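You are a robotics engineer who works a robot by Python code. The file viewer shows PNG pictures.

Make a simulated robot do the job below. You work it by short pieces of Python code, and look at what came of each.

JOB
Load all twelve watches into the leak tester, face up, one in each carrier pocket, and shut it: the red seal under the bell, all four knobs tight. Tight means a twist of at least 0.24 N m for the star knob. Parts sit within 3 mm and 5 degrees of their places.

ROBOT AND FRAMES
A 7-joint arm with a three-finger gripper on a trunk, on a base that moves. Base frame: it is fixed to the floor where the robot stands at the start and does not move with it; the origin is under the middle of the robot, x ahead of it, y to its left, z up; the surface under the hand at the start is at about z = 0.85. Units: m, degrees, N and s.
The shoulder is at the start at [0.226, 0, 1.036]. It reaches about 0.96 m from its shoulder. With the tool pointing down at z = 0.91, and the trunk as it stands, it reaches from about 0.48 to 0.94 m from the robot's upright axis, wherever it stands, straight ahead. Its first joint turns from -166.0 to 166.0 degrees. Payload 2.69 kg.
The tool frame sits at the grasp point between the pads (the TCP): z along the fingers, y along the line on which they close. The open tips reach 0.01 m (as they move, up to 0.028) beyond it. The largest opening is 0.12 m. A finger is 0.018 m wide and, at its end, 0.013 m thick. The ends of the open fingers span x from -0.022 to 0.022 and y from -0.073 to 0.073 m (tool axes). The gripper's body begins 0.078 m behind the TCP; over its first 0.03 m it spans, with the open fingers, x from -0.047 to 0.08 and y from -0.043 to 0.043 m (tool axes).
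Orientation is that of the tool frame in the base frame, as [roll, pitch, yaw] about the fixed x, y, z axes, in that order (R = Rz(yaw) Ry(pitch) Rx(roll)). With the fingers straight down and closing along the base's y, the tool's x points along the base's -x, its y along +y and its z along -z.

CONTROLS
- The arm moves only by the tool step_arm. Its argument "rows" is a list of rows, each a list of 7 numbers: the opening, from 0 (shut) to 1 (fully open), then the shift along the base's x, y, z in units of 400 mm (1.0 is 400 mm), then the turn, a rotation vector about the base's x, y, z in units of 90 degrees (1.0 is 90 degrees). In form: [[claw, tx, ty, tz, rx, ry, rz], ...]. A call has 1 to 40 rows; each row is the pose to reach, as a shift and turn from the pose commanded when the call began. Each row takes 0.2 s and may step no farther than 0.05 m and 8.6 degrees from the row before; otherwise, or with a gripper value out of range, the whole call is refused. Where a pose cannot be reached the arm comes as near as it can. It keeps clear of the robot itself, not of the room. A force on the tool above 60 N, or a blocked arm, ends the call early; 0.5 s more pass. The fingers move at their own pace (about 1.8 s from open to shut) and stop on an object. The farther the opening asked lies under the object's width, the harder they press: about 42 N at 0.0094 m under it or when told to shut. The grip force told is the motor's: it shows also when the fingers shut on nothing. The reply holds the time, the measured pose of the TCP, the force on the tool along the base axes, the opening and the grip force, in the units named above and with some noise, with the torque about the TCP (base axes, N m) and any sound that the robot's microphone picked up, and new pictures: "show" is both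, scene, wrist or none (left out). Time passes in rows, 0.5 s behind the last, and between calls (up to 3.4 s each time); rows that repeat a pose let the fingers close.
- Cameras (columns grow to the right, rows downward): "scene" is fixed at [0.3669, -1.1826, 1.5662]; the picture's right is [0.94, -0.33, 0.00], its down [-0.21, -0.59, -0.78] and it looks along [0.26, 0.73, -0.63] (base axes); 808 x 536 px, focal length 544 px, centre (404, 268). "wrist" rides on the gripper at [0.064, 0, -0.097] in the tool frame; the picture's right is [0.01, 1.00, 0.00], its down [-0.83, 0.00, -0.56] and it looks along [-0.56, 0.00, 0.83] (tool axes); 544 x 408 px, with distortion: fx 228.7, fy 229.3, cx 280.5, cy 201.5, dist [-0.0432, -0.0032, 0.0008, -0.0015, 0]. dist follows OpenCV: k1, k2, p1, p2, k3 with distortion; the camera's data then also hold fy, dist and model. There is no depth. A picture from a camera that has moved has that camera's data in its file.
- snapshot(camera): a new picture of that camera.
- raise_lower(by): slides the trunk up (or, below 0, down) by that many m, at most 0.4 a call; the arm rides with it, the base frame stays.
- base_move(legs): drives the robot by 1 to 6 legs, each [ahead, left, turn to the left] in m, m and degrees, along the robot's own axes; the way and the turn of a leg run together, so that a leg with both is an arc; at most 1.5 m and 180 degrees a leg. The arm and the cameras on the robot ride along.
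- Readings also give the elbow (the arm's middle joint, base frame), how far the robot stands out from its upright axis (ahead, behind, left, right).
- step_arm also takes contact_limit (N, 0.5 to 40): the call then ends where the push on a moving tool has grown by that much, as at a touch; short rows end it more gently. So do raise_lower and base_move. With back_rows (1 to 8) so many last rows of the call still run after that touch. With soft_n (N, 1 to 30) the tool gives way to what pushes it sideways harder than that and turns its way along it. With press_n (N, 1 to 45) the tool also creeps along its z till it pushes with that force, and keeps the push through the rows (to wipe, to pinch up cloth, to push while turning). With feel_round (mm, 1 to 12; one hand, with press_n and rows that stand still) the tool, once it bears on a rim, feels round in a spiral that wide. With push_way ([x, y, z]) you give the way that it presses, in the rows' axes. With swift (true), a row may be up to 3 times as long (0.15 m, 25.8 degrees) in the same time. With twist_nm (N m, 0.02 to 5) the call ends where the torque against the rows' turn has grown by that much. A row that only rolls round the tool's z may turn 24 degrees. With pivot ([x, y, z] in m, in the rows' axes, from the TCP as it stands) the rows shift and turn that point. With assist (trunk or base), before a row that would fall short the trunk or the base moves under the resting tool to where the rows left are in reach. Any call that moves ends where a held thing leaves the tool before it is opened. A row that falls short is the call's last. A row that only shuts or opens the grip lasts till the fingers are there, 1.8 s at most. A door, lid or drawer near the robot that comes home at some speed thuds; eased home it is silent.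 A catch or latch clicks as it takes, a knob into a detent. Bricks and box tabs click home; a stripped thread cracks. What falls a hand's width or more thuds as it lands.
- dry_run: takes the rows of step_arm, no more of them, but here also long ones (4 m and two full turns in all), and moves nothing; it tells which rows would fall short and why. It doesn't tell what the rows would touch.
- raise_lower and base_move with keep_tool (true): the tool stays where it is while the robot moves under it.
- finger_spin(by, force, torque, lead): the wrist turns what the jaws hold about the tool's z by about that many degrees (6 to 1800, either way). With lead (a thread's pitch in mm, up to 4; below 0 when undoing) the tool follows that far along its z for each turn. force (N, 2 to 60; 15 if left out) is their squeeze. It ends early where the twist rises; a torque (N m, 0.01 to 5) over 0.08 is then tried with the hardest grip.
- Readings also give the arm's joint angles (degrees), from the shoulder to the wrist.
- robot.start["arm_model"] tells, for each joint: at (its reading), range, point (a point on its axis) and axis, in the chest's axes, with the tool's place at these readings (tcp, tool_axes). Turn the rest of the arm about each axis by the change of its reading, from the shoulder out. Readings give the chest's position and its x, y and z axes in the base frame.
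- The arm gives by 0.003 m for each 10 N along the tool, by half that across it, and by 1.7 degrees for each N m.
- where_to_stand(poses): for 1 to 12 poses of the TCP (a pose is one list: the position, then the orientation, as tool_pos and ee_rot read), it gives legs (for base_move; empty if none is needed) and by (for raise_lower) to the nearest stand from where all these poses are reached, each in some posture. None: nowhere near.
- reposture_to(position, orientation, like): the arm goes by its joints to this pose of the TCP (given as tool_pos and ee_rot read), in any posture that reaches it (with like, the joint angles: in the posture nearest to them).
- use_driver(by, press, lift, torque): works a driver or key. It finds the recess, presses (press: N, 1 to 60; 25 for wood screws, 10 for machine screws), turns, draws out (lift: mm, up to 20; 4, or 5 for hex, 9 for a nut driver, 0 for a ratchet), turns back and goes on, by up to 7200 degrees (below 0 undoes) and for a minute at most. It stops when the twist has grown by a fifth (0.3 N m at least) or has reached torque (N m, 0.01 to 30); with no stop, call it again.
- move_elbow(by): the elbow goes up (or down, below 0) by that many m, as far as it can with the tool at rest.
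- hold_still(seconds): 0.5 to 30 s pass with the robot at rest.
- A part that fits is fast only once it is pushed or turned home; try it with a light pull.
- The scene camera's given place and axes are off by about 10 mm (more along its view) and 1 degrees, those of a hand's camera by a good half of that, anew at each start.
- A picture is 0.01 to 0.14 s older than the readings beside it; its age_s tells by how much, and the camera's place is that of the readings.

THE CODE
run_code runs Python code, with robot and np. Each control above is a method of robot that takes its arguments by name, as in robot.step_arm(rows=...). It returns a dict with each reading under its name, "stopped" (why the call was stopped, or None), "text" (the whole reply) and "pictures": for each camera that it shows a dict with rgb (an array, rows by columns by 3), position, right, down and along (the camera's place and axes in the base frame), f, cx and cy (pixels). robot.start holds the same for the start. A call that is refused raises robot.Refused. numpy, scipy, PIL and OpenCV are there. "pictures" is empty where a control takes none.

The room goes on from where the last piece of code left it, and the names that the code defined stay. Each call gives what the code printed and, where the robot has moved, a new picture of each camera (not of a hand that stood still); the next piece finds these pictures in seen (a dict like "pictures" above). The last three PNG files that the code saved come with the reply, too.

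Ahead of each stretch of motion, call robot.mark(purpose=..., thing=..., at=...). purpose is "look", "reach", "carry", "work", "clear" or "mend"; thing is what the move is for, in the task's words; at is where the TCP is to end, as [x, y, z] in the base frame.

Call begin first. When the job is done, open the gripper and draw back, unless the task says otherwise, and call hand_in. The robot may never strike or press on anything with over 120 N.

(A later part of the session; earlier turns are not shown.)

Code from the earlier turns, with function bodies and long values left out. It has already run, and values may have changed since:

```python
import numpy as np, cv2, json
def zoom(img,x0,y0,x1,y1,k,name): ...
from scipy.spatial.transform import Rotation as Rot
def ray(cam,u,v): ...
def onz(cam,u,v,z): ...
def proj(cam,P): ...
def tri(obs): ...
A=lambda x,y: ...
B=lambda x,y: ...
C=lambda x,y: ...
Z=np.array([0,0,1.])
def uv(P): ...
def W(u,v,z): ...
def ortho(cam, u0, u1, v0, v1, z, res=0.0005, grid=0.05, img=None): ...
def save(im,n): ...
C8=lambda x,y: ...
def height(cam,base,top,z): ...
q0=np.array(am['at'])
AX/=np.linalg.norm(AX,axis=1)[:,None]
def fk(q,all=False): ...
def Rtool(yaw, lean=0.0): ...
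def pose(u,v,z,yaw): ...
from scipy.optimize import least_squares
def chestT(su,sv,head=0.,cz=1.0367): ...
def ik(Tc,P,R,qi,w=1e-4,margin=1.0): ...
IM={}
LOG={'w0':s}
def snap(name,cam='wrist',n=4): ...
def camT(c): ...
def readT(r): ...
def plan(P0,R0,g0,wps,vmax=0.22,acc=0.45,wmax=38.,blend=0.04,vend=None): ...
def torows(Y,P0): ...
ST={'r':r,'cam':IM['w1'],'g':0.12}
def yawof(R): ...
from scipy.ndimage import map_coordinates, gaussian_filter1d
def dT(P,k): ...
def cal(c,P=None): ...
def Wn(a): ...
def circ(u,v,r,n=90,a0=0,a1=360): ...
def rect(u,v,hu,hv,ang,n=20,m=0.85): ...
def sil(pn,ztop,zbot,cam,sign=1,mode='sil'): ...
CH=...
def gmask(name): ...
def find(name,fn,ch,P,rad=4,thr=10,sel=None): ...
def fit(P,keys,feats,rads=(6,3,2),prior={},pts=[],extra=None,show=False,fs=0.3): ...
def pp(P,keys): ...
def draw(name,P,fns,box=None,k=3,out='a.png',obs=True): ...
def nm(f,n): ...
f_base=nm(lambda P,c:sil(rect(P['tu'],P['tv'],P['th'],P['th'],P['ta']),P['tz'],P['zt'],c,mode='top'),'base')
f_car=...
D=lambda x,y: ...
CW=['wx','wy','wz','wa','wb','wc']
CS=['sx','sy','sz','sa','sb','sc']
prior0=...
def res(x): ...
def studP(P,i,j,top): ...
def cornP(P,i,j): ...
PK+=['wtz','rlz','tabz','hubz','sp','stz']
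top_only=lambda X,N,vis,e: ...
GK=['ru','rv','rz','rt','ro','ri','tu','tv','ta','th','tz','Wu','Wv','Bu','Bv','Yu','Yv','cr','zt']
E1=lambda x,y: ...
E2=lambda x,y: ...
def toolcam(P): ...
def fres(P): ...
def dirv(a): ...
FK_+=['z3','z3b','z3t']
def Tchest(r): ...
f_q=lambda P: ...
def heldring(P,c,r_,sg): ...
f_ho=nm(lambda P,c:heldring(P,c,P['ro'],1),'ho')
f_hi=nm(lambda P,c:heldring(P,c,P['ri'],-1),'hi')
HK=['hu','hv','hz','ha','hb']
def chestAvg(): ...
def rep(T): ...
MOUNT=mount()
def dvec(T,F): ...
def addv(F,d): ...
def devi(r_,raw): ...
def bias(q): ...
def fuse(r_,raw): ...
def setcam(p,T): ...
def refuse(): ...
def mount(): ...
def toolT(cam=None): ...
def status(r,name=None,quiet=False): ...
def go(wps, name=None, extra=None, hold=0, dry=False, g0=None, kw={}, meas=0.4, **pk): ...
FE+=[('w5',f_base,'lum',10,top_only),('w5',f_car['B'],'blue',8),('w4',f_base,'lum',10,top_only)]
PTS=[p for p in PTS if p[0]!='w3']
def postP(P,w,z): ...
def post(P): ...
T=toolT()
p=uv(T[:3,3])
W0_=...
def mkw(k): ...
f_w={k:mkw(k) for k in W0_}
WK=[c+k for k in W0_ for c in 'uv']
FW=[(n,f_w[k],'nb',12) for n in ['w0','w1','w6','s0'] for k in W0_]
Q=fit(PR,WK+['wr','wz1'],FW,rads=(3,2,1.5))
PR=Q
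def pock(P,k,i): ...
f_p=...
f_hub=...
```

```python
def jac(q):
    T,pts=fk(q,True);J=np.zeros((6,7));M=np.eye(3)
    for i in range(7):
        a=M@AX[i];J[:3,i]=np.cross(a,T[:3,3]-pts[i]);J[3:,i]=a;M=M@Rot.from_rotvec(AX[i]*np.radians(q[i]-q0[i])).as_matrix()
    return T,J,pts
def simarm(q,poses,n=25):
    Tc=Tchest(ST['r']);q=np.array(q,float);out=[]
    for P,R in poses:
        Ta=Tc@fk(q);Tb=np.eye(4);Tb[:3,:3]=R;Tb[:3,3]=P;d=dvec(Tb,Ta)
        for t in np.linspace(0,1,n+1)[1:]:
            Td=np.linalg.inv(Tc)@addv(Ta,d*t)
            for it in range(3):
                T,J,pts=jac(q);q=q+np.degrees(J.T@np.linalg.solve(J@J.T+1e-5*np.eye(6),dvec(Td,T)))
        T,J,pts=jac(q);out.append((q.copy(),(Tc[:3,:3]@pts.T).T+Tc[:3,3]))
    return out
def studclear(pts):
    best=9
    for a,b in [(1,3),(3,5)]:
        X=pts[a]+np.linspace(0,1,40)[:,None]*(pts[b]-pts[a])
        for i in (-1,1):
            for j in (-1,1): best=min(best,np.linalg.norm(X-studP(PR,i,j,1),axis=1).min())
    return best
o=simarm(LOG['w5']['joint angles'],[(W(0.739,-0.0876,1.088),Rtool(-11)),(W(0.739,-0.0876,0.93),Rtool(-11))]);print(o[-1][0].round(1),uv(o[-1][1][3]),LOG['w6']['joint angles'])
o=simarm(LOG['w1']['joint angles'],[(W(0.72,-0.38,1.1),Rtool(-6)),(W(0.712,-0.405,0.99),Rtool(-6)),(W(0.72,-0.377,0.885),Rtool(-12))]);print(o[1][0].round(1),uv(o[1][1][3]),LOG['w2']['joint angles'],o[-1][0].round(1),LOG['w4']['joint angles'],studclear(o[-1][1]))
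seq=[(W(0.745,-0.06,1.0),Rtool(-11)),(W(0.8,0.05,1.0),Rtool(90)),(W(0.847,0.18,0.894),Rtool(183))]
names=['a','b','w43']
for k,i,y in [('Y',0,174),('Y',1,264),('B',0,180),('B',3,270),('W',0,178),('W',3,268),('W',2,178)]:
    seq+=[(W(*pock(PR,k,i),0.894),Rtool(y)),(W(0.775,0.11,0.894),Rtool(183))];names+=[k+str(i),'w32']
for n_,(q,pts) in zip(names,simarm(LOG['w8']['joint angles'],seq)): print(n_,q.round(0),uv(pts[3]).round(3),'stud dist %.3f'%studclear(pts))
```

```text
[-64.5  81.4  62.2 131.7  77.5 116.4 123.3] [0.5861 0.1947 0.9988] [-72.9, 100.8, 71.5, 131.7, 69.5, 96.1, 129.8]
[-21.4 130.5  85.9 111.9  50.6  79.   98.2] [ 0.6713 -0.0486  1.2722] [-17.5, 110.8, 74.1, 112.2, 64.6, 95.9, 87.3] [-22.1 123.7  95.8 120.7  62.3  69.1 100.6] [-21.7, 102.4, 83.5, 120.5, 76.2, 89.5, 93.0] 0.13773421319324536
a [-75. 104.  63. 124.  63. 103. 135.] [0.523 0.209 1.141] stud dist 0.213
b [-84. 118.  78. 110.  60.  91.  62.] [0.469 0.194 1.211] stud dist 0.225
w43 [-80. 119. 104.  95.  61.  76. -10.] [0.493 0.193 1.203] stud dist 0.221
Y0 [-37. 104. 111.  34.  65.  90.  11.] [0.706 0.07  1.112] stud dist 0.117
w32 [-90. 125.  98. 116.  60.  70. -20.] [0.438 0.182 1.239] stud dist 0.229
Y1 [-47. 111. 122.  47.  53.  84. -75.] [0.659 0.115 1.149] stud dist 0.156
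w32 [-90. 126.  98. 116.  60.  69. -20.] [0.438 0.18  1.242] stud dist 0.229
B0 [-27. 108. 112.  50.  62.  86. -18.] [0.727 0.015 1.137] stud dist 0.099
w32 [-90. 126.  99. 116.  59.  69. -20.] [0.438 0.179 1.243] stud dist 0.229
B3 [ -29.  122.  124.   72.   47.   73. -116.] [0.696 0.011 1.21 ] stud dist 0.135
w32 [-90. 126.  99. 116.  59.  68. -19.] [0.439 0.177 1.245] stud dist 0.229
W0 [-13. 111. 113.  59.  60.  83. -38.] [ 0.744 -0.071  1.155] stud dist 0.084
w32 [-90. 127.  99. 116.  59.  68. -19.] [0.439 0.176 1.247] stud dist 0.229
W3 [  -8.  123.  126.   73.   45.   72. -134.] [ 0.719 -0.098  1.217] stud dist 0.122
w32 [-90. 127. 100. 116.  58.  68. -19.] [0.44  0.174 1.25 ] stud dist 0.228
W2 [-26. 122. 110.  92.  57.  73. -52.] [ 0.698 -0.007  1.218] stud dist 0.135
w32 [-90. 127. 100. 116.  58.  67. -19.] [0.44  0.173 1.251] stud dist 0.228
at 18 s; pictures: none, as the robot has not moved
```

```python
def swivel(pts):
    S_,E_,W_=pts[1],pts[3],pts[5];a=(W_-S_)/np.linalg.norm(W_-S_);e=E_-S_;e-=a*(e@a);up=Z-a*a[2];up/=np.linalg.norm(up);lf=np.cross(up,a)
    return np.degrees(np.arctan2(e@lf,e@up))
for k in ['w1','w2','w3','w4','w5','w6','w8']: print(k,round(swivel(fk(LOG[k]['joint angles'],True)[1]),1),end='; ')
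print()
def iksw(P,R,sw,qi):
    Tc=Tchest(ST['r']);Td=np.eye(4);Td[:3,:3]=R;Td[:3,3]=P;Td=np.linalg.inv(Tc)@Td
    def f(q):
        T,pts=fk(q,True);return np.r_[dvec(Td,T),0.001*(swivel(pts)-sw)]
    r_=least_squares(f,qi,x_scale=50);T,pts=fk(r_.x,True);return r_.x,(Tc[:3,:3]@pts.T).T+Tc[:3,3],np.linalg.norm(r_.fun[:3])
for sw in (75,88):
  for n_,(P_,R_) in list(zip(names,seq))[2:]:
    if n_=='w32': continue
    q,pts,e=iksw(P_,R_,sw,np.array([-40,100,85,70,80,92,0.]));print(sw,n_,q.round(0),uv(pts[3]).round(3),'stud dist %.3f'%studclear(pts),round(e,4))
zoom(IM['s8']['rgb'],180,60,440,260,5,'a.png')
```

```text
w1 85.2; w2 80.4; w3 82.6; w4 82.3; w5 83.5; w6 87.3; w8 86.5; 
75 w43 [-82. 108.  93.  95.  73.  86. -15.] [0.488 0.219 1.144] stud dist 0.221 0.0
75 Y0 [-38. 102. 102.  34.  74.  93.  10.] [0.706 0.074 1.102] stud dist 0.117 0.0
75 Y1 [-50. 103. 101.  47.  73.  91. -79.] [0.656 0.134 1.111] stud dist 0.156 0.0
75 B0 [-29. 103. 100.  50.  73.  91. -20.] [0.729 0.025 1.114] stud dist 0.093 0.0
75 B3 [ -35.  106.   97.   72.   73.   88. -125.] [0.709 0.057 1.13 ] stud dist 0.116 0.0
75 W0 [-15. 104.  99.  59.  73.  90. -41.] [ 0.752 -0.058  1.12 ] stud dist 0.065 0.0
75 W3 [ -16.  106.   97.   73.   73.   88. -143.] [ 0.749 -0.054  1.13 ] stud dist 0.072 0.0
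75 W2 [-30. 107.  93.  92.  73.  86. -58.] [0.721 0.025 1.143] stud dist 0.106 0.0
88 w43 [-82.  98.  84.  95.  81.  95. -17.] [0.491 0.231 1.091] stud dist 0.220 0.0
88 Y0 [-38.  98.  90.  34.  86.  97.  10.] [0.707 0.077 1.085] stud dist 0.115 0.0
88 Y1 [-51.  98.  89.  47.  85.  96. -80.] [0.657 0.139 1.087] stud dist 0.155 0.0
88 B0 [-29.  98.  88.  50.  85.  96. -21.] [0.733 0.029 1.087] stud dist 0.086 0.0
88 B3 [ -35.   98.   87.   72.   83.   96. -127.] [0.715 0.063 1.089] stud dist 0.107 0.0
88 W0 [-15.  98.  88.  59.  84.  96. -42.] [ 0.758 -0.055  1.088] stud dist 0.047 0.0
88 W3 [ -16.   98.   86.   73.   83.   96. -145.] [ 0.757 -0.05   1.089] stud dist 0.049 0.0
88 W2 [-29.  98.  84.  92.  82.  95. -61.] [0.732 0.03  1.091] stud dist 0.080 0.0
at 18 s; pictures: a.png
```

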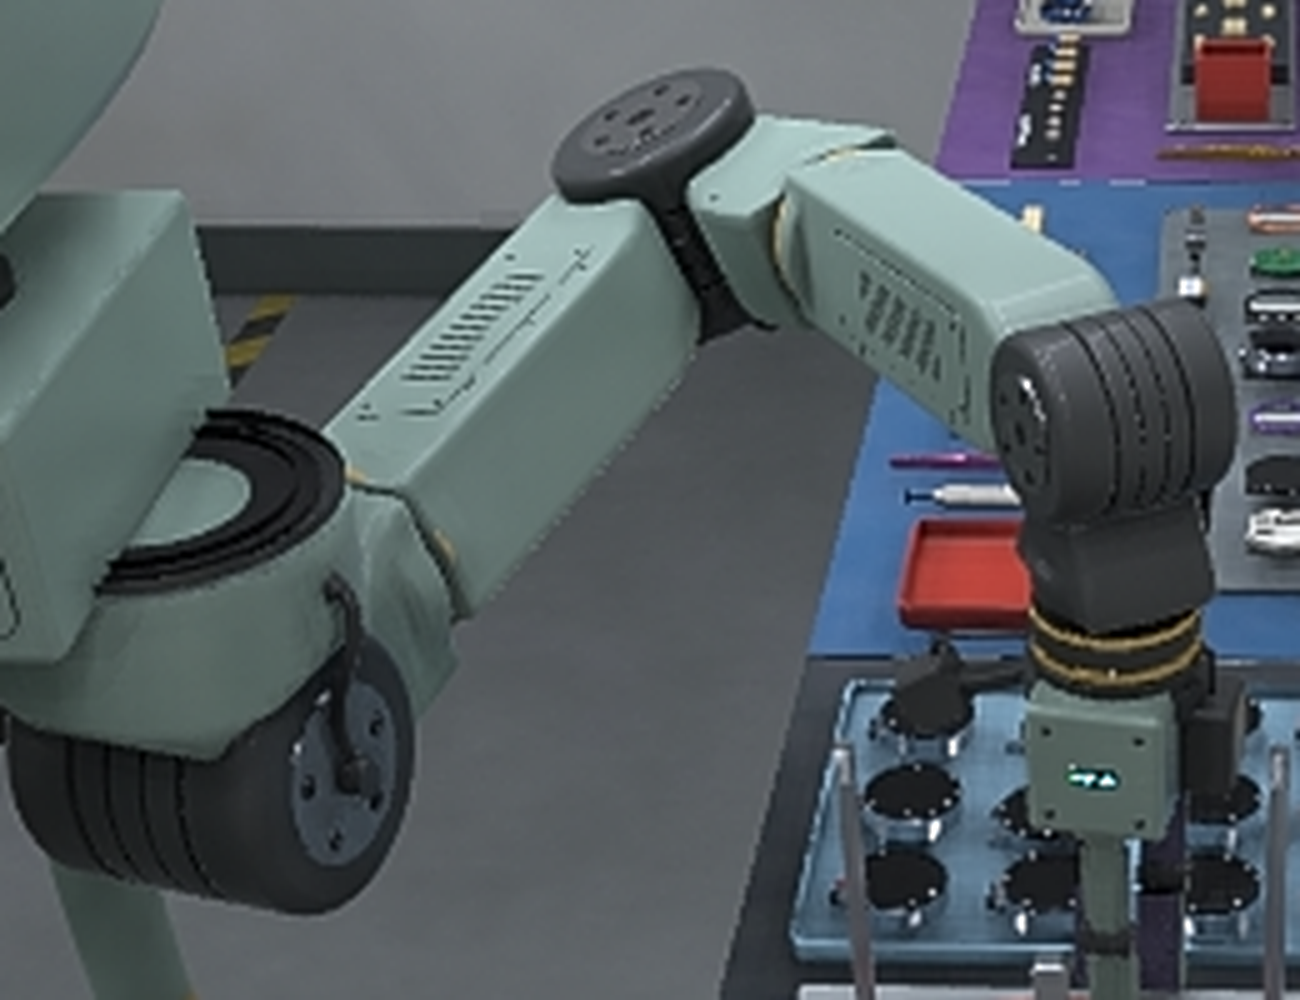

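```python
robot.mark(purpose='reach',thing='watch',at=list(W(PR['u41'],PR['v41'],0.894)))
wp=[(W(0.741,-0.080,0.985),Rtool(-10),0.03),(W(0.765,-0.02,1.015),Rtool(35),0.045),(W(0.815,0.03,1.0),Rtool(120),0.056),(W(PR['u41'],PR['v41'],0.955),Rtool(180),0.056),(W(PR['u41'],PR['v41'],0.925),Rtool(186),0.056)]
Y=go(wp,dry=True,vmax=0.16,wmax=41,blend=0.03,acc=0.35)
print(np.c_[uv(Y[:,:3]),np.degrees(Y[:,5])-10.6][::2].round(3))
r=go(wp,name='a41',vmax=0.16,wmax=41,blend=0.03,acc=0.35)
draw('a41',PR,list(f_w.values())+[f_base],k=2.5,out='a.png',obs=False);
```

```text
28 every row is in reach
[[  0.74   -0.086   0.93  -10.531]
 [  0.743  -0.075   0.979  -5.991]
 [  0.752  -0.053   0.998  10.125]
 [  0.76   -0.033   1.007  26.241]
 [  0.77   -0.018   1.011  42.358]
 [  0.779  -0.007   1.01   58.475]
 [  0.788   0.003   1.008  74.592]
 [  0.798   0.013   1.005  90.708]
 [  0.807   0.021   1.001 106.825]
 [  0.816   0.027   0.994 122.941]
 [  0.824   0.031   0.985 139.058]
 [  0.833   0.034   0.973 155.166]
 [  0.84    0.035   0.958 171.282]
 [  0.845   0.036   0.932 184.484]]
t=23.9 uvz [0.8451 0.0366 0.9241] yaw 185.77 tilt [-0.08 -0.23] gap 0.0553 grip 0.0 F [-0.2  0.2  0.5] Tq [ 0.02 -0.    0.01]
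   q [-75.4, 109.7, 85.4, 107.5, 69.6, 88.3, -38.1] elbow [0.524 0.203 1.156] cz 1.034 err [ 0.1  0.4 -0.9] [-0.23  0.08 -0.23] dev [0.1 0.6 0.2] stop: None
at 24 s; pictures: scene, wrist, a.png
```

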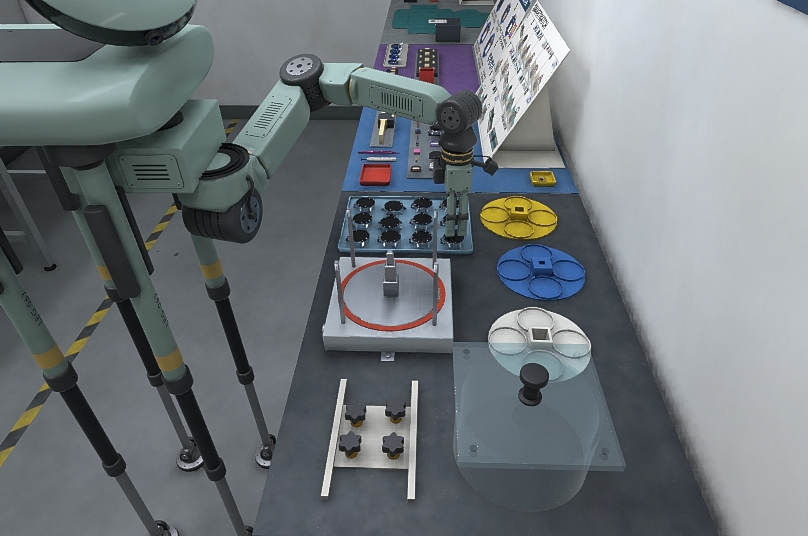

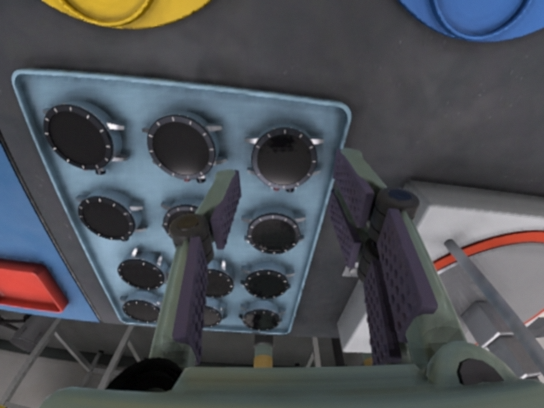

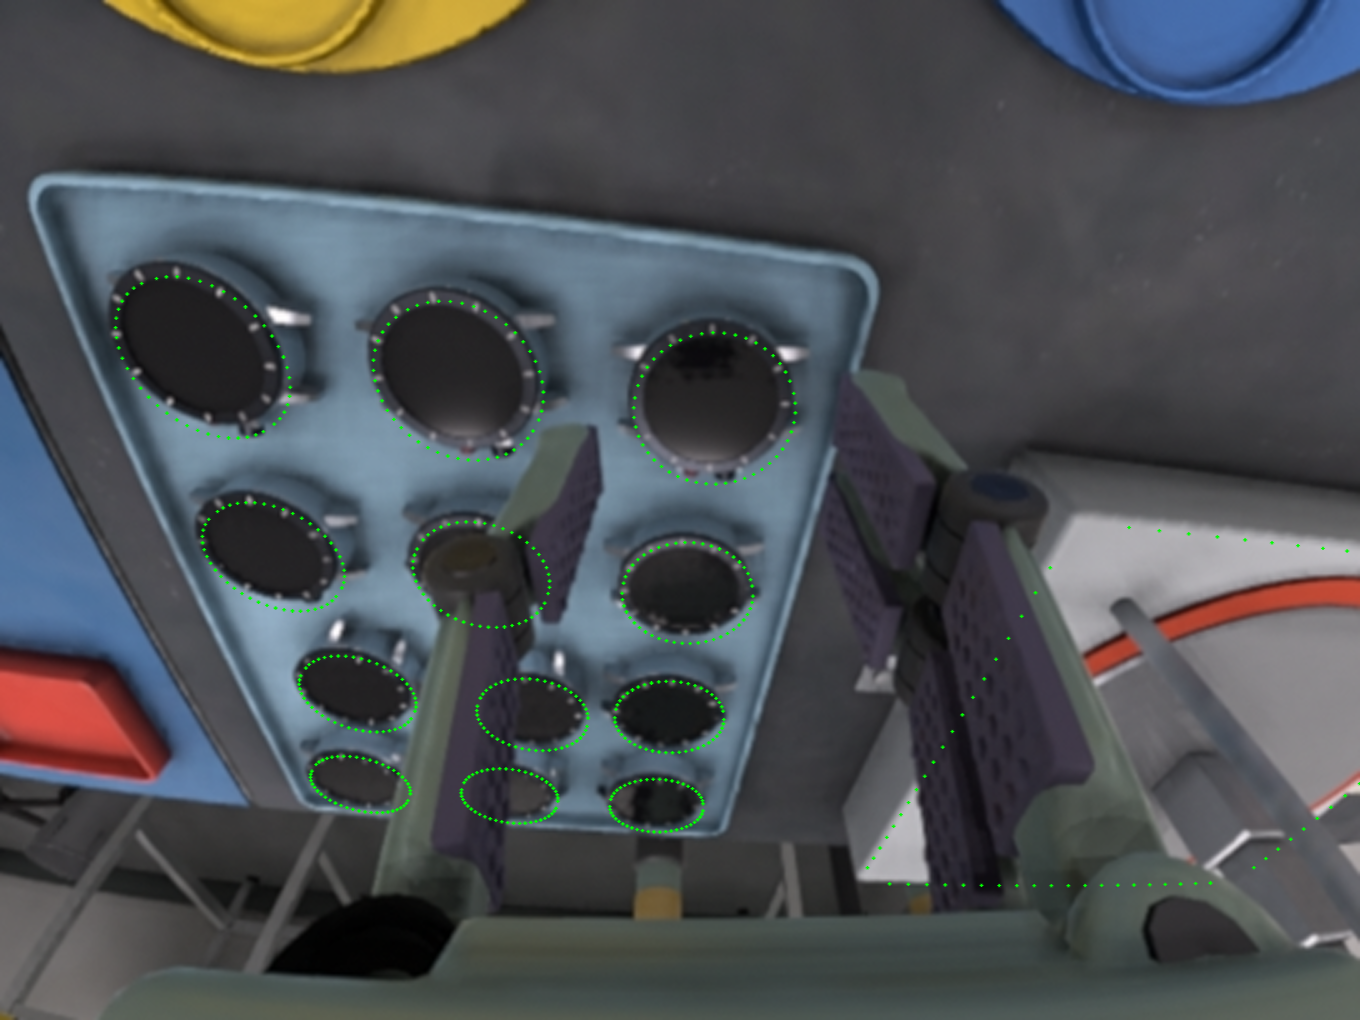

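```python
import time
def cal(c,P=None):
    P=PR if P is None else P;n=None
    if isinstance(c,str): n=c;c=IM[c]
    T=camT(c)
    if n and n+'_x' in P:
        Tt=c['T'];T=addv(Tt,np.array([P[n+'_'+a] for a in 'xyzabc']))@MOUNT
    T=T@dT(P,'w' if 'dist' in c else 's');o=dict(c)
    o['right'],o['down'],o['along'],o['position']=T[:3,0],T[:3,1],T[:3,2],T[:3,3];return o
def imkeys(ns,P=None):
    P=PR if P is None else P;ks=[];pr={}
    for n in ns:
        for a in 'xyzabc': P.setdefault(n+'_'+a,0.);ks.append(n+'_'+a);pr[n+'_'+a]=(0,0.0003 if a in 'xyz' else 0.0007)
    return ks,pr
refuse()
# shift the start guess: camera 2.4 mm further out along tool x and 2.4 mm lower
d=MOUNT[:3,:3].T@np.array([-0.0024,0,0.0026])
for k,x in zip(['wx','wy','wz'],d): PR[k]+=x
for k in list(PR):
    if k in ('ru','tu','Wu','Bu','Yu') or k.endswith('_u') or (k[0]=='u' and k[1:].isdigit()): PR[k]+=0.0024
    if k in ('rz','tz','zt','wtz','rlz','tabz','hubz','stz','wz1'): PR[k]-=0.0026
d=camT(IM['s0'])[:3,:3].T@W(0.0024,0,-0.0026)
for k,x in zip(['sx','sy','sz'],d): PR[k]+=x
FW=[(n,f_w[k],'nb',12) for n in ['w0','w1','s0'] for k in W0_ if not(n=='w0' and k in('42','43')) and not (n=='w1' and k[0]=='1')]+[('w6',f_w[k],'nb',12) for k in ['21','22','31','32','41','42']]+[('a41',f_w[k],'nb',12) for k in W0_ if k not in ('32','22','12')]
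FE2=FE+[('a41',f_base,'lum',10,top_only),('w6',f_base,'lum',10,top_only),('a41',f_car['B'],'blue',8),('a41',f_car['Y'],'yel',15),('w6',f_car['Y'],'yel',15)]
PT2=[p for p in PTS]
IK_,ipr=imkeys(['w0','w1','w2','w3','w5','w6','a41'])
t0=time.time()
KEYS=CW+CS+GK+PK+FK_+WK+['wr','wz1']+IK_
PR=fit(PR,KEYS,FE2+FW,prior={**prior0,**{k:(0,v[1]/2.5) for k,v in ipr.items()}},pts=PT2,extra=lambda P:1.0*fres(P),rads=(2.5,));print(time.time()-t0)
pp(PR,CW+CS);pp(PR,GK+PK[-6:]);pp(PR,FK_);pp(PR,WK+['wr','wz1'])
print(np.array([PR[k] for k in IK_]).reshape(-1,6)*1000)
draw('a41',PR,list(f_w.values())+[f_base],box=(30,90,340,340),k=4.4,out='a.png',obs=False);
```

```text
29.087411880493164
wx=-0.0040(0.1) wy=-0.0041(0.2) wz=0.0007(0.3) wa=0.0038(0.4) wb=0.0038(0.3) wc=0.0035(0.3) sx=0.0016(0.5) sy=-0.0063(0.5) sz=0.0035(0.6) sa=0.0084(0.4) sb=-0.0044(0.5) sc=0.0119(0.4)
ru=0.7014(0.2) rv=-0.4717(0.2) rz=0.8601(0.4) rt=0.0007(0.1) ro=0.1029(0.1) ri=0.0922(0.1) tu=0.7169(0.1) tv=-0.1818(0.1) ta=-0.0202(0.7) th=0.1143(0.1) tz=0.8868(0.4) Wu=0.9861(0.2) Wv=-0.2744(0.2) Bu=1.0250(0.1) Bv=-0.0656(0.2) Yu=1.0075(0.2) Yv=0.1415(0.2) cr=0.0907(0.1) zt=0.8498(0.4) wtz=0.8653(0.5) rlz=0.8566(0.5) tabz=0.8525(0.6) hubz=0.8736(0.5) sp=0.0818(0.1) stz=1.0251(0.4)
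z1=0.0100(0.3) z2=0.0281(0.3) hw=0.0086(0.1) fo=0.0128(0.1) pl=0.0457(0.2) z1b=0.0010(0.2) z2b=0.0021(0.1) z1t=0.0001(0.1) z2t=0.0003(0.1) z3=0.0283(0.3) z3b=0.0021(0.1) z3t=0.0002(0.1)
u11=0.6343(0.1) v11=0.0410(0.2) u12=0.6359(0.2) v12=0.1127(0.2) u13=0.6371(0.2) v13=0.1846(0.2) u21=0.7054(0.1) v21=0.0394(0.1) u22=0.7013(0.1) v22=0.0971(0.1) u23=0.7072(0.2) v23=0.1691(0.1) u31=0.7762(0.1) v31=0.0380(0.1) u32=0.7775(0.1) v32=0.1098(0.1) u33=0.7786(0.1) v33=0.1816(0.1) u41=0.8469(0.1) v41=0.0366(0.1) u42=0.8482(0.1) v42=0.1086(0.1) u43=0.8494(0.1) v43=0.1803(0.2) wr=0.0231(0.0) wz1=0.8667(0.4)
[[ 0.0041  0.0421 -0.0072  0.2394 -0.2513 -0.1991]
 [-0.0075 -0.0188  0.0864 -0.2195 -0.2232 -0.8018]
 [ 0.3336 -0.1603 -0.0154 -0.0838  0.5294  0.1943]
 [-0.308   0.0718 -0.4956  1.0558 -0.5672 -0.1291]
 [-0.0038  0.1099  0.0324  0.3297  0.1593 -0.033 ]
 [-0.0476  0.1119 -0.8198 -0.2733  0.2611  0.8578]
 [-0.0318 -0.564  -0.0071  0.2809 -0.1663  0.2435]]
at 24 s; pictures: a.png
```

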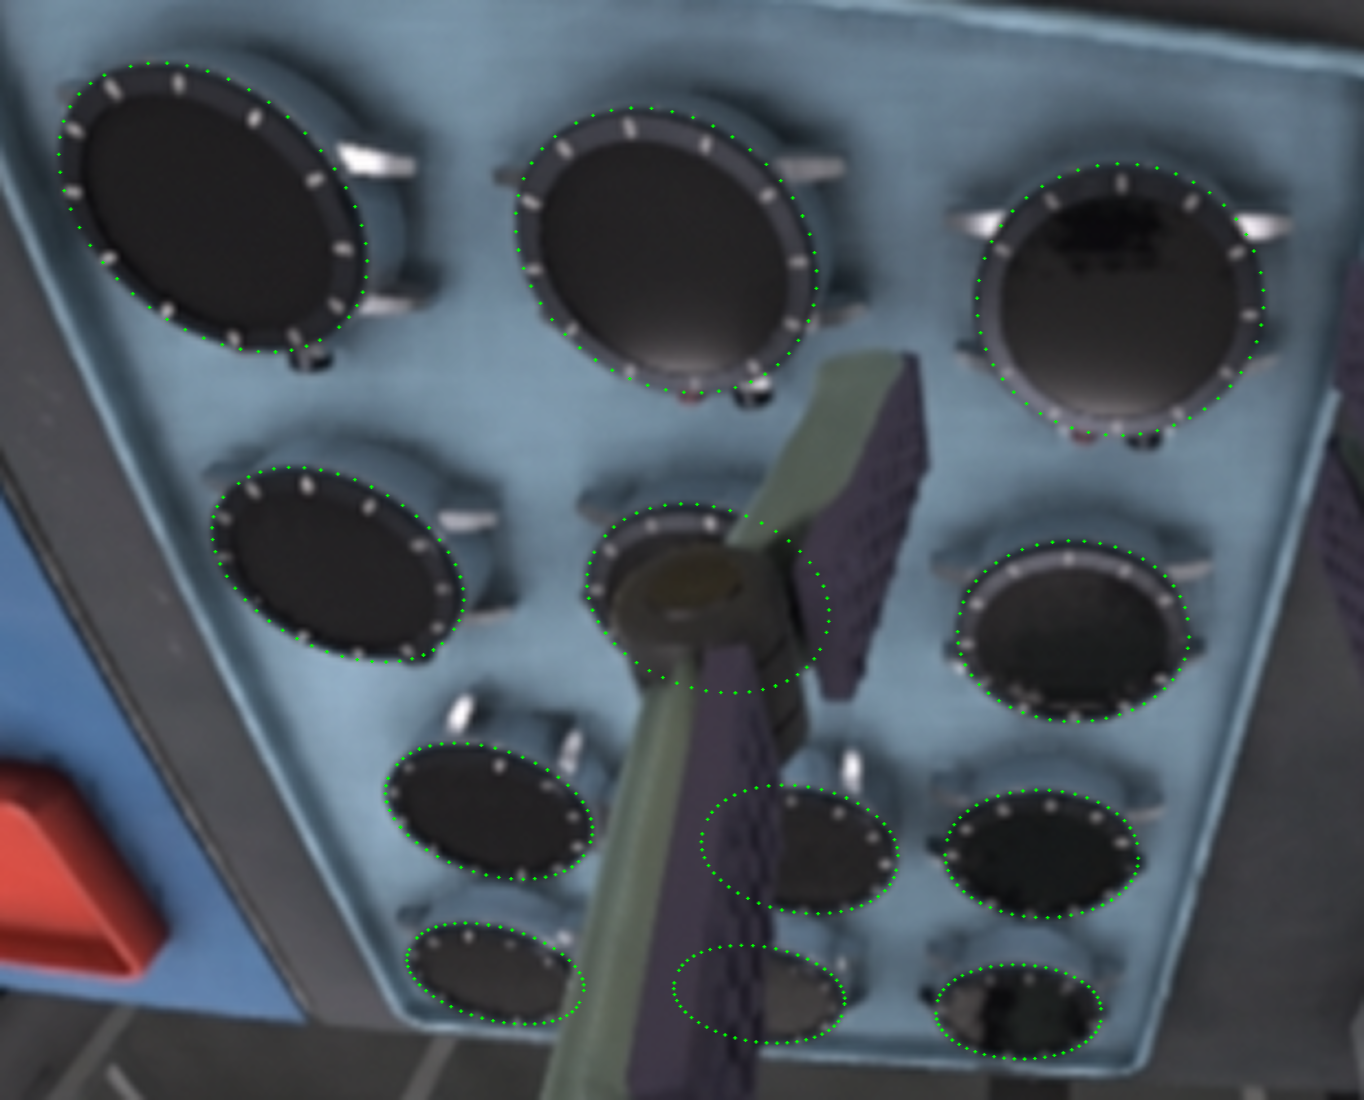

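```python
def cr(x0,y0,k): return lambda x,y:np.array((x0+(x+.5)/k-.5,y0+(y+.5)/k-.5))
Ea,E6,E7=cr(30,90,4.4),cr(395,10,9),cr(395,120,8)
LG=[('a41','41',1,1,Ea(950,222)),('a41','41',1,-1,Ea(1292,226)),('a41','41',-1,1,Ea(955,347)),('a41','41',-1,-1,Ea(1278,360)),
 ('a41','42',1,-1,Ea(846,168)),('a41','42',-1,-1,Ea(866,308)),('a41','42',1,1,Ea(495,177)),('a41','43',1,-1,Ea(415,165)),
 ('a41','31',1,1,Ea(935,565)),('a41','31',1,-1,Ea(1212,565)),('a41','31',-1,-1,Ea(1203,650)),
 ('w6','21',-1,-1,E6(263,456)),('w6','21',1,-1,E6(215,805)),('w7','31',-1,-1,E7(127,412)),('w7','31',1,-1,E7(130,615)),('w7','31',-1,1,E7(710,265)),('w7','41',-1,-1,E7(40,945)),('w7','41',-1,1,E7(522,850)),('w7','32',-1,-1,E7(895,240)),('w7','32',1,-1,E7(790,462))]
def wpt(P,k,x,y,z):
    c,s_=np.cos(P['a'+k]),np.sin(P['a'+k]);return W(P['u'+k]+c*x-s_*y,P['v'+k]+s_*x+c*y,z)
PR.update(lx=0.012,ly=0.028,lz=0.86)
def rs(x):
    Q=dict(PR);Q.update(zip(ks,x));return np.concatenate([proj(cal(n,Q),wpt(Q,k,i*Q['lx'],j*Q['ly'],Q['lz']))[0]-p for n,k,i,j,p in LG])
ks=['lx','ly','lz','a41','a42','a43','a31','a21','a32'];so=least_squares(rs,[PR[k] for k in ks],x_scale=0.001,loss='soft_l1',f_scale=0.5);print(so.x[:3],np.degrees(so.x[3:]),so.fun.round(1));PR.update(zip(ks,so.x))
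# side-profile of the lug of watch 21 on its outer side plane, and the guard
def local(n,k,p,axis,val):
    o,d=ray(cal(n),*p);o=uv(o)-[PR['u'+k],PR['v'+k],0];d=uv(d);R=Rot.from_euler('z',-PR['a'+k]).as_matrix();o,d=R@o,R@d
    return o+d*(val-o[axis])/d[axis]
o,d=ray(cal('w6'),*E6(432,405))
for z in np.arange(0.858,0.867,0.002): X=local('w6','21',E6(432,405),2,z);print('root',X,np.hypot(*X[:2]))
for z in (0.860,0.862,0.864): print('guard',[local('w6','21',E6(*p),2,z)[:2] for p in [(577,205),(865,183),(565,272)]],'crown',local('w6','21',E6(620,122),2,z-0.002)[:2])
for p in [(1210,170),(1240,25),(1290,160),(1290,25)]: print('lug22',local('w6','22',E6(*p),0,0.0135),local('w6','22',E6(*p),0,-0.0135))
print('ticks',[local('w6','21',E6(*p),2,PR['wz1'])[:2].round(4) for p in [(408,640),(987,574),(775,260),(632,908),(479,466),(903,733)]])
```

```text
[0.0118 0.0281 0.8584] [ 4.5194  6.4077 -7.5037  6.3049 -1.9483 -7.4601] [-0.6 -0.6  0.4  0.3  0.   1.1 -0.2 -0.4 -0.5  0.1 -0.5 -0.  -0.4 -0.1 -1.1  0.3 -0.7  0.9  0.2  0.2  0.9  0.8  0.7  0.1  0.9 -0.  -0.  -0.  -0.8 -1.  -0.4
 -0.5  0.1 -0.7 -0.1 -1.7 -0.7 -0.  -0.2 -0.7]
root [-0.0137 -0.0165  0.858 ] 0.02144960338011997
root [-0.0139 -0.0177  0.86  ] 0.022522181741711677
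root [-0.0141 -0.019   0.862 ] 0.023611846517659383
root [-0.0143 -0.0202  0.864 ] 0.024716337954172975
root [-0.0144 -0.0214  0.866 ] 0.025833754432541434
guard [array([-0.0251, -0.0095]), array([-0.0248,  0.0112]), array([-0.0212, -0.0096])] crown [-0.0298 -0.006 ]
guard [array([-0.0252, -0.0108]), array([-0.0248,  0.0097]), array([-0.0213, -0.0109])] crown [-0.0297 -0.0074]
guard [array([-0.0252, -0.0122]), array([-0.0249,  0.0081]), array([-0.0213, -0.0123])] crown [-0.0297 -0.0087]
lug22 [ 0.0135 -0.0205  0.8571] [-0.0135 -0.0155  0.8284]
lug22 [ 0.0135 -0.0299  0.8588] [-0.0135 -0.0264  0.8305]
lug22 [ 0.0135 -0.0212  0.8639] [-0.0135 -0.0163  0.8365]
lug22 [ 0.0135 -0.0298  0.8631] [-0.0135 -0.0263  0.8355]
ticks [array([ 0.0002, -0.0209]), array([0.0003, 0.0218]), array([-0.0209,  0.0006]), array([0.0212, 0.0003]), array([-0.0104, -0.0178]), array([0.0107, 0.0184])]
at 24 s; pictures: none, as the robot has not moved
```

```python
ZW=0.8905
def wpos(k): return np.array([PR['u'+k],PR['v'+k]])
r=go([(W(*wpos('41'),0.905),Rtool(184.5),0.056),(W(*wpos('41'),ZW),None,0.055)],hold=1,extra=[0.039,0.039],name='g41',vmax=0.08,acc=0.25,blend=0.008)
draw('g41',PR,[f_w['41'],f_w['42'],f_w['31']],box=(170,100,400,300),k=5.5,out='a.png',obs=False);
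Q=fit(PR,['u41','v41'],[('g41',f_w['41'],'nb',12)],rads=(3,2),show=True);pp(Q,['u41','v41']);print(np.linalg.inv(toolT())@np.r_[W(Q['u41'],Q['v41'],Q['wz1']),1])
```

```text
t=26.1 uvz [0.8466 0.0361 0.8906] yaw 184.27 tilt [ 0.43 -0.33] gap 0.0465 grip 25.1 F [-0.1 -0.5  2.8] Tq [-0.03 -0.02  0.03]
   q [-75.2, 107.3, 88.4, 109.2, 73.1, 85.3, -37.6] elbow [0.524 0.207 1.142] cz 1.034 err [-0.3 -0.5  0.1] [-0.33 -0.43 -0.24] dev [-0.6 -0.  -0.2] stop: None
   >> mean force: [0.23, 0.54, 1.58]
   g41 w41 22 med -0.10 mad 0.20
u41=0.8465(0.1) v41=0.0357(0.1)
[-0.0003  0.0003  0.024   1.    ]
at 26 s; pictures: scene, wrist, a.png
```

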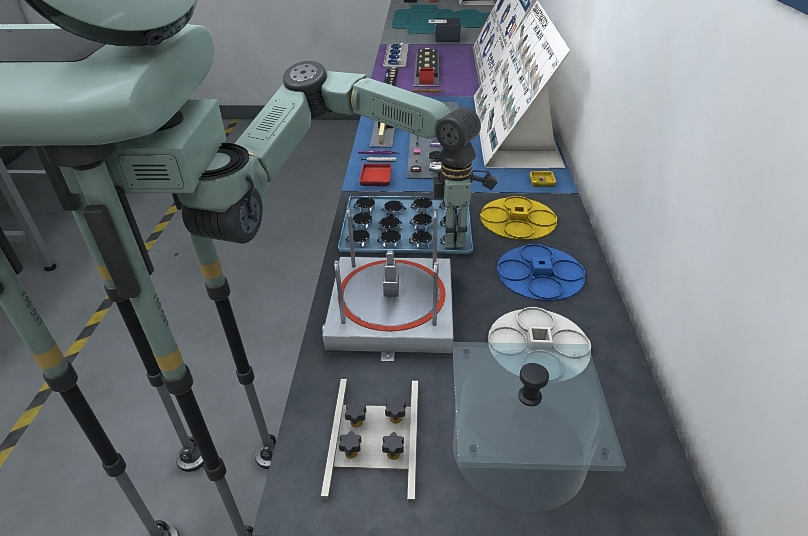

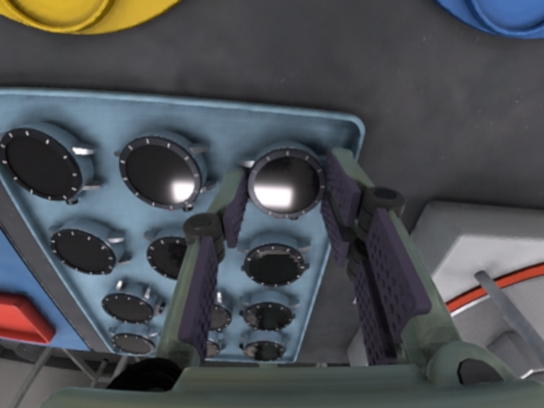

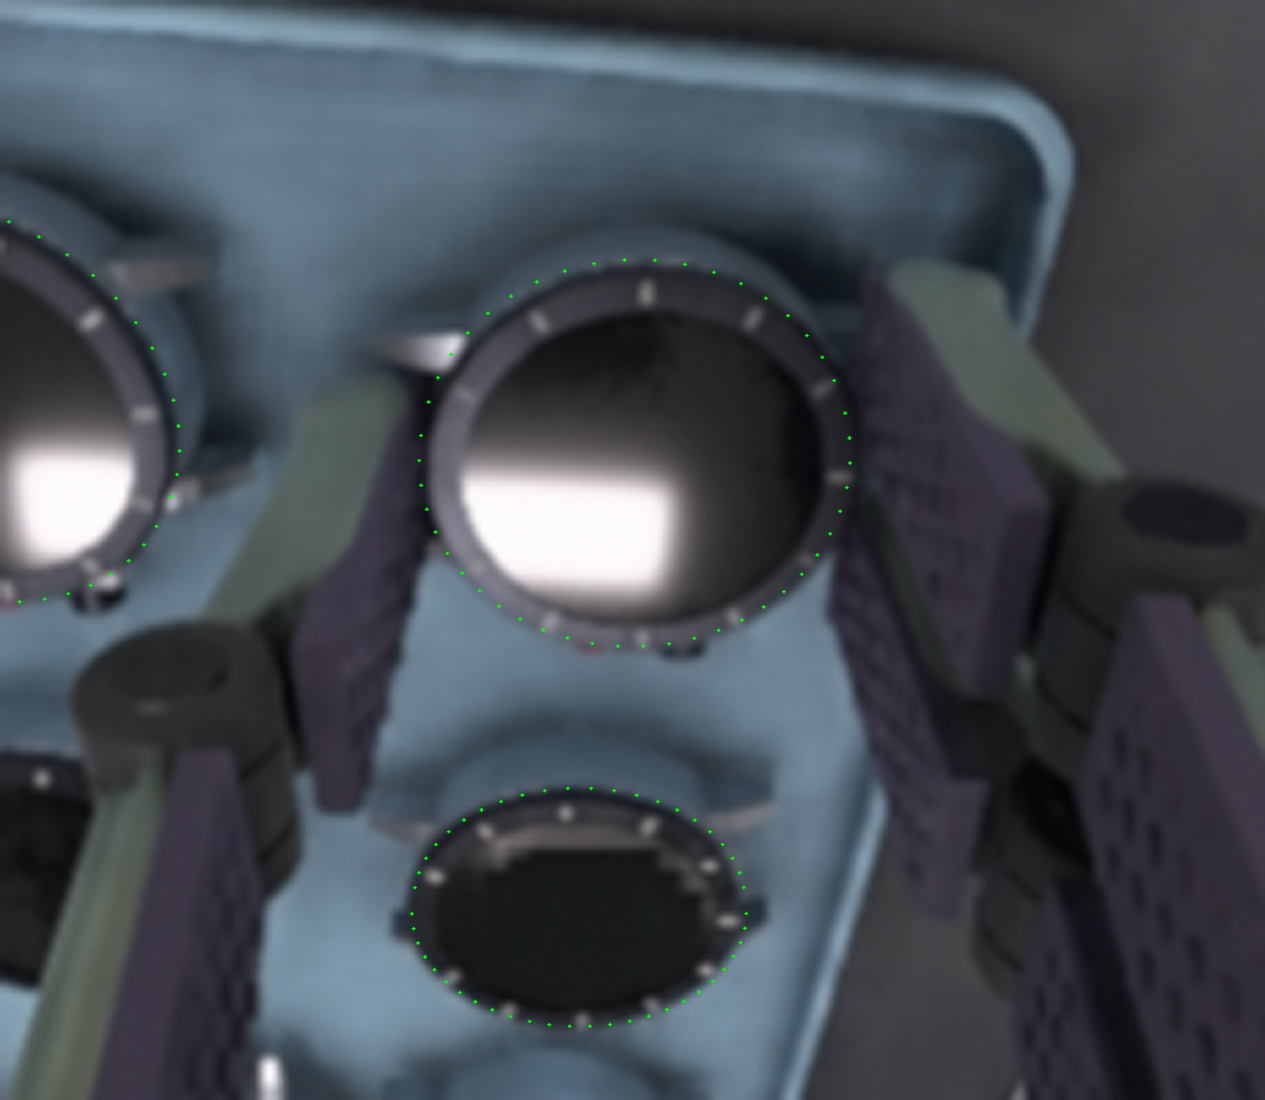

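```python
def find(name,fn,ch,P,rad=4,thr=10,sel=None):
    ridge=ch.endswith('_');ch=ch.rstrip('_')
    cam=cal(name,P);X,N,vis=fn(P,cam);px=proj(cam,X)
    Tn=np.cross(N,Z);Tn[np.linalg.norm(Tn,axis=1)<1e-6]=[1,0,0]
    if hasattr(fn,'vertical'): Tn=np.tile(Z,(len(X),1))
    t=proj(cam,X+1e-4*Tn)-px;t/=np.linalg.norm(t,axis=1)[:,None]+1e-12
    n=np.c_[t[:,1],-t[:,0]];n*=np.sign(((proj(cam,X+1e-4*N)-px)*n).sum(1))[:,None]
    F=CH[ch](IM[name]['rgb'].astype(float));H,Wd=F.shape;d=np.arange(-rad-2,rad+2.01,0.25)
    pr=0
    for o in (-0.7,0,0.7):
        q=px[:,None,:]+d[None,:,None]*n[:,None,:]+o*t[:,None,:];pr=pr+map_coordinates(F,[q[...,1],q[...,0]],order=1,mode='nearest')/3
    g=-gaussian_filter1d(pr,3.0,axis=1,order=2,mode='nearest')*16 if ridge else -gaussian_filter1d(pr,2.0,axis=1,order=1,mode='nearest')*4
    k=g[:,8:-8].argmax(1)+8;i=np.arange(len(k));a,b,c=g[i,k-1],g[i,k],g[i,k+1]
    off=d[k]+0.25*np.clip(0.5*(a-c)/(a-2*b+c-1e-9),-1,1);e=px+off[:,None]*n
    ok=(b>thr)&(k>8)&(k<len(d)-9)&(e[:,0]>2)&(e[:,0]<Wd-3)&(e[:,1]>2)&(e[:,1]<H-3)&((X-cam['position'])@cam['along']>0.35*np.linalg.norm(X-cam['position'],axis=1))
    ei=np.clip(np.nan_to_num(e).round().astype(int),0,[Wd-1,H-1]);ok&=~gmask(name)[ei[:,1],ei[:,0]]
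    if sel is not None: ok&=sel(X,N,vis,e)
    return dict(name=name,fn=fn,e=e[ok],n=n[ok],ok=ok)
PR.update(hh=0.024,ph=0.0065,pR=0.033,pw=0.0008,pf=0.0025)
def wall(P,k,i,c):
    p,N=circ(*pock(P,k,i),P['pR'],48);cc=uv(c['position']);vis=((cc[:2]-p)*N).sum(1)>0
    p=p+N*np.where(vis,P['pw'],-P['pw'])[:,None];z=np.full(len(p),P['zt']+(P['ph']+P['pf'])/2)
    return Wn(np.c_[p,z]),Wn(np.c_[N,0*z]),vis
f_pw={(k,i):nm((lambda k,i:lambda P,c:wall(P,k,i,c))(k,i),'pw%s%d'%(k,i)) for k in 'WBY' for i in range(4)}
FPK=[(n,f_pw[(k,i)],'dark_',2.5) for n in ['s0','w1'] for k in 'WBY' for i in range(4)]+[('w5',f_pw[('B',i)],'dark_',2.5) for i in range(4)]+[('w6',f_pw[('Y',i)],'dark_',2.5) for i in range(4)]
ks=['Wa','Ba','Ya','pr','pR','ph']
Q=fit(PR,ks,FPK,rads=(2,1.5,1.5));pp(Q,ks);print(np.degrees([Q['Wa'],Q['Ba'],Q['Ya']]));PR=Q
def pk(k,i): return pock(PR,k,i)
robot.mark(purpose='carry',thing='watch',at=list(W(*pk('W',2),ZW)))
yw=180+np.degrees(PR['Wa'])
r=go([(W(*wpos('41'),0.94),None,0.039),(W(0.90,-0.09,0.95),None,None),(W(*pk('W',2),0.945),Rtool(yw),None),(W(*pk('W',2),0.908),None,None)],name='h41',vmax=0.2,acc=0.35,blend=[0.03,0.08,0.03],vend=0.2)
draw('h41',PR,[f_pw[('W',i)] for i in range(4)]+[f_car['W'],f_hub['W']],box=(130,0,440,260),k=4.4,out='a.png',obs=False);print(swivel(fk(r['joint angles'],True)[1]))
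```

```text
Wa=-0.0508(1.2) Ba=-0.0079(0.9) Ya=-0.1220(1.0) pr=0.0559(0.0) pR=0.0333(0.0) ph=0.0052(0.1)
[-2.9092 -0.4537 -6.9895]
t=29.3 uvz [ 0.9304 -0.2709  0.9067] yaw 177.14 tilt [0.17 0.14] gap 0.0465 grip 24.7 F [ 0.1 -0.6 -0.6] Tq [-0.03  0.01  0.02]
   q [-29.6, 107.5, 91.8, 90.8, 72.7, 88.1, -57.5] elbow [0.722 0.023 1.143] cz 1.0372 err [ 0.1  0.7 -1.3] [ 0.14 -0.17  0.04] dev [-0.1  0.4 -1.2] stop: None
76.1380326431962
at 29 s; pictures: scene, wrist, a.png
```

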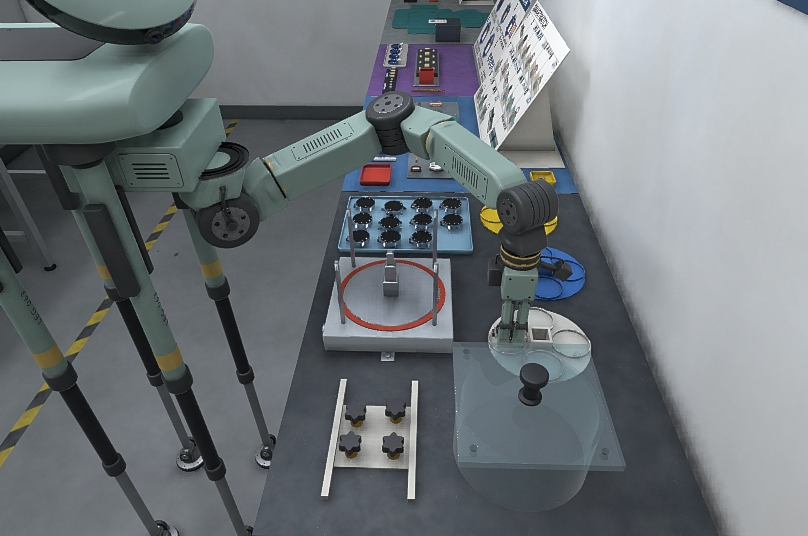

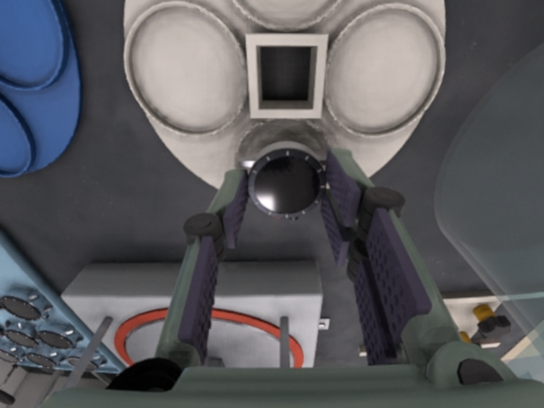

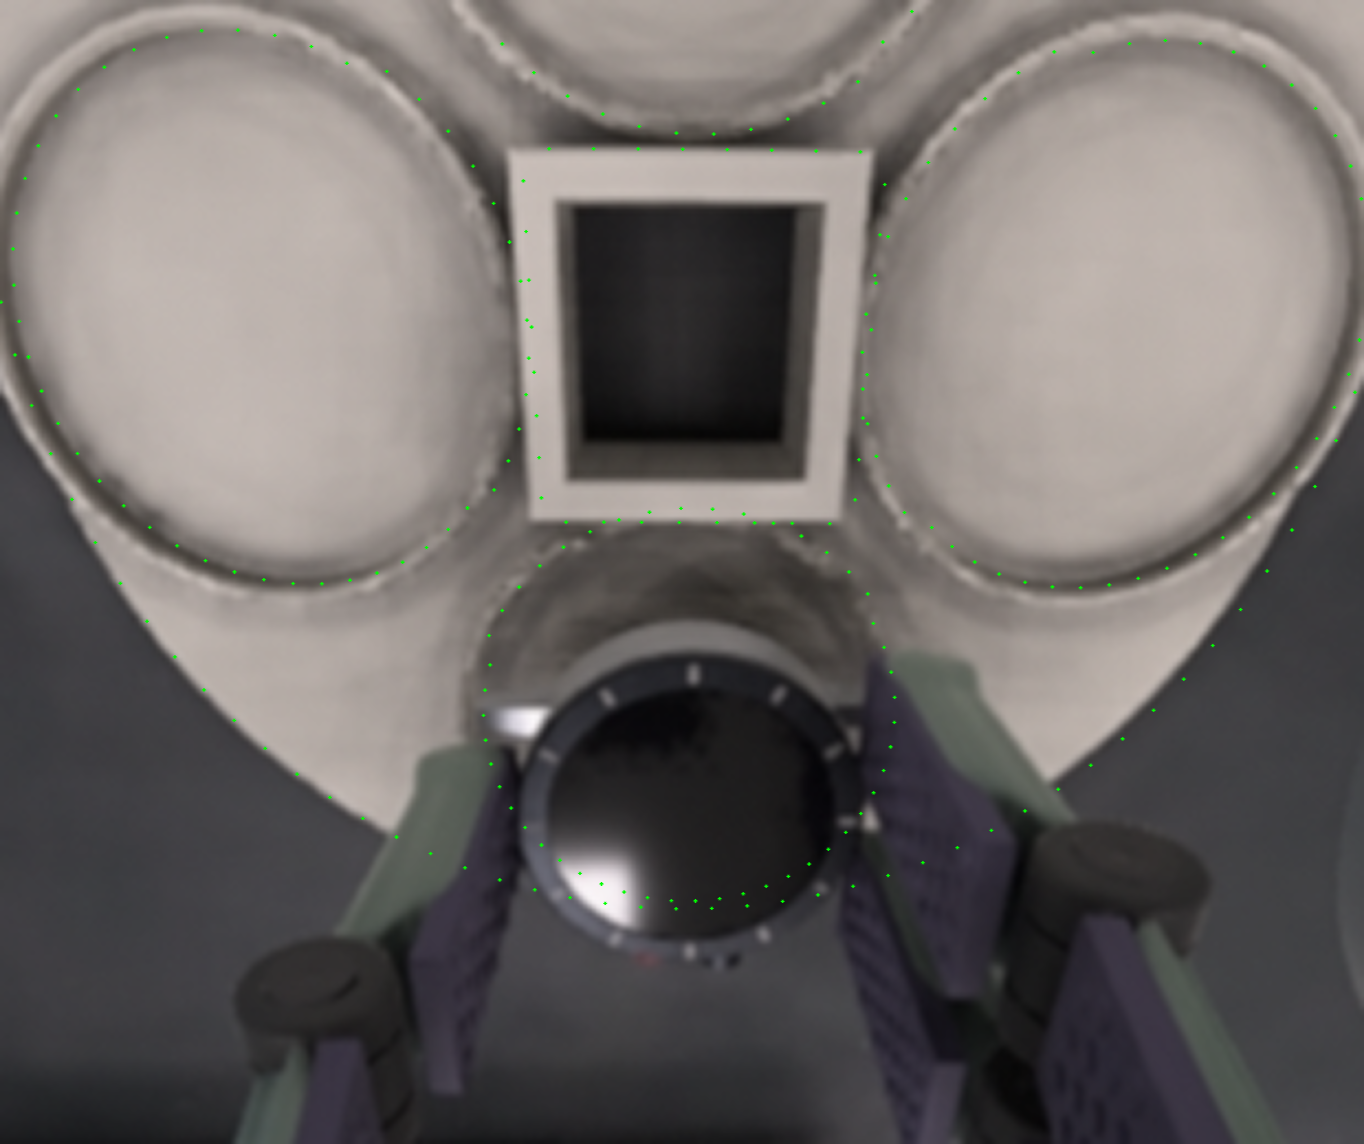

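```python
PR.update(Wh=0.0145,Yh=0.011,Bh=0.0075);PR['Wv']+=0.0013
f_hole={k:nm((lambda k:lambda P,c:sil(rect(P[k+'u'],P[k+'v'],P[k+'h'],P[k+'h'],P[k+'a'],8),P['zt']+P['hh'],0,c,-1,mode='top'))(k),'hole'+k) for k in 'WBY'}
CH.update(lR=lambda I:I[...,0],lB=lambda I:I[...,2],lY=lambda I:(I[...,0]+I[...,1])/2)
BR={'W':'lum','Y':'lY','B':'lB'};OC={'W':'lum','Y':'yel','B':'blue'}
def carfeats(n,k,pockets=range(4)):
    return [(n,f_hub[k],BR[k],5),(n,f_hole[k],BR[k],8),(n,f_car[k],OC[k],12)]+[(n,f_p[(k,i)],BR[k]+'_',2.5) for i in pockets]
PR['ph']=0.006;PR['pR']=0.0335
ks=['Wu','Wv','Wa','hbw','hh','Wh','pr','pR','ph']
Q=fit(PR,ks,carfeats('h41','W'),rads=(3,2,1.5),show=True);pp(Q,ks);print(np.degrees(Q['Wa']))
PR.update(Q)
draw('h41',PR,[f_p[('W',i)] for i in range(4)]+[f_car['W'],f_hub['W'],f_hole['W']],box=(120,0,450,260),k=4.2,out='a.png');
def inhand(n,z=0.024,show=False):
    T=IM[n]['T'];c=uv(T[:3,3]+T[:3,:3]@[0,0,z]);P=dict(PR);P.update(uh=c[0],vh=c[1],wz1=c[2])
    Q=fit(P,['uh','vh'],[(n,f_wh,'nb',8)],rads=(3,2),show=show);return (np.linalg.inv(T)@np.r_[W(Q['uh'],Q['vh'],Q['wz1']),1])[:3],Q
f_wh=mkw('h')
x,Q=inhand('h41',show=True);print(x)
d=np.abs(IM['h41']['rgb'].astype(float)-IM['g41']['rgb']).astype(np.uint8)
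save(np.hstack([cv2.resize(IM[n]['rgb'][130:235,235:340],None,fx=6,fy=6,interpolation=cv2.INTER_CUBIC) for n in ('g41','h41')]),'b.png')
```

```text
h41 hubW 32 med 0.05 mad 0.13
   h41 holeW 32 med 0.02 mad 0.10
   h41 carW 23 med 0.04 mad 0.31
   h41 pW0 11 med -0.13 mad 0.21
   h41 pW1 48 med 0.09 mad 0.18
   h41 pW2 19 med -0.03 mad 0.29
   h41 pW3 43 med -0.06 mad 0.13
Wu=0.9876(0.1) Wv=-0.2726(0.0) Wa=-0.0503(0.4) hbw=0.0167(0.2) hh=0.0392(1.4) Wh=0.0125(0.2) pr=0.0496(0.6) pR=0.0300(0.4) ph=0.0232(1.6)
-2.8825887143038083
   h41 wh 21 med -0.02 mad 0.10
[-0.0002  0.0004  0.024 ]
at 29 s; pictures: a.png, b.png
```

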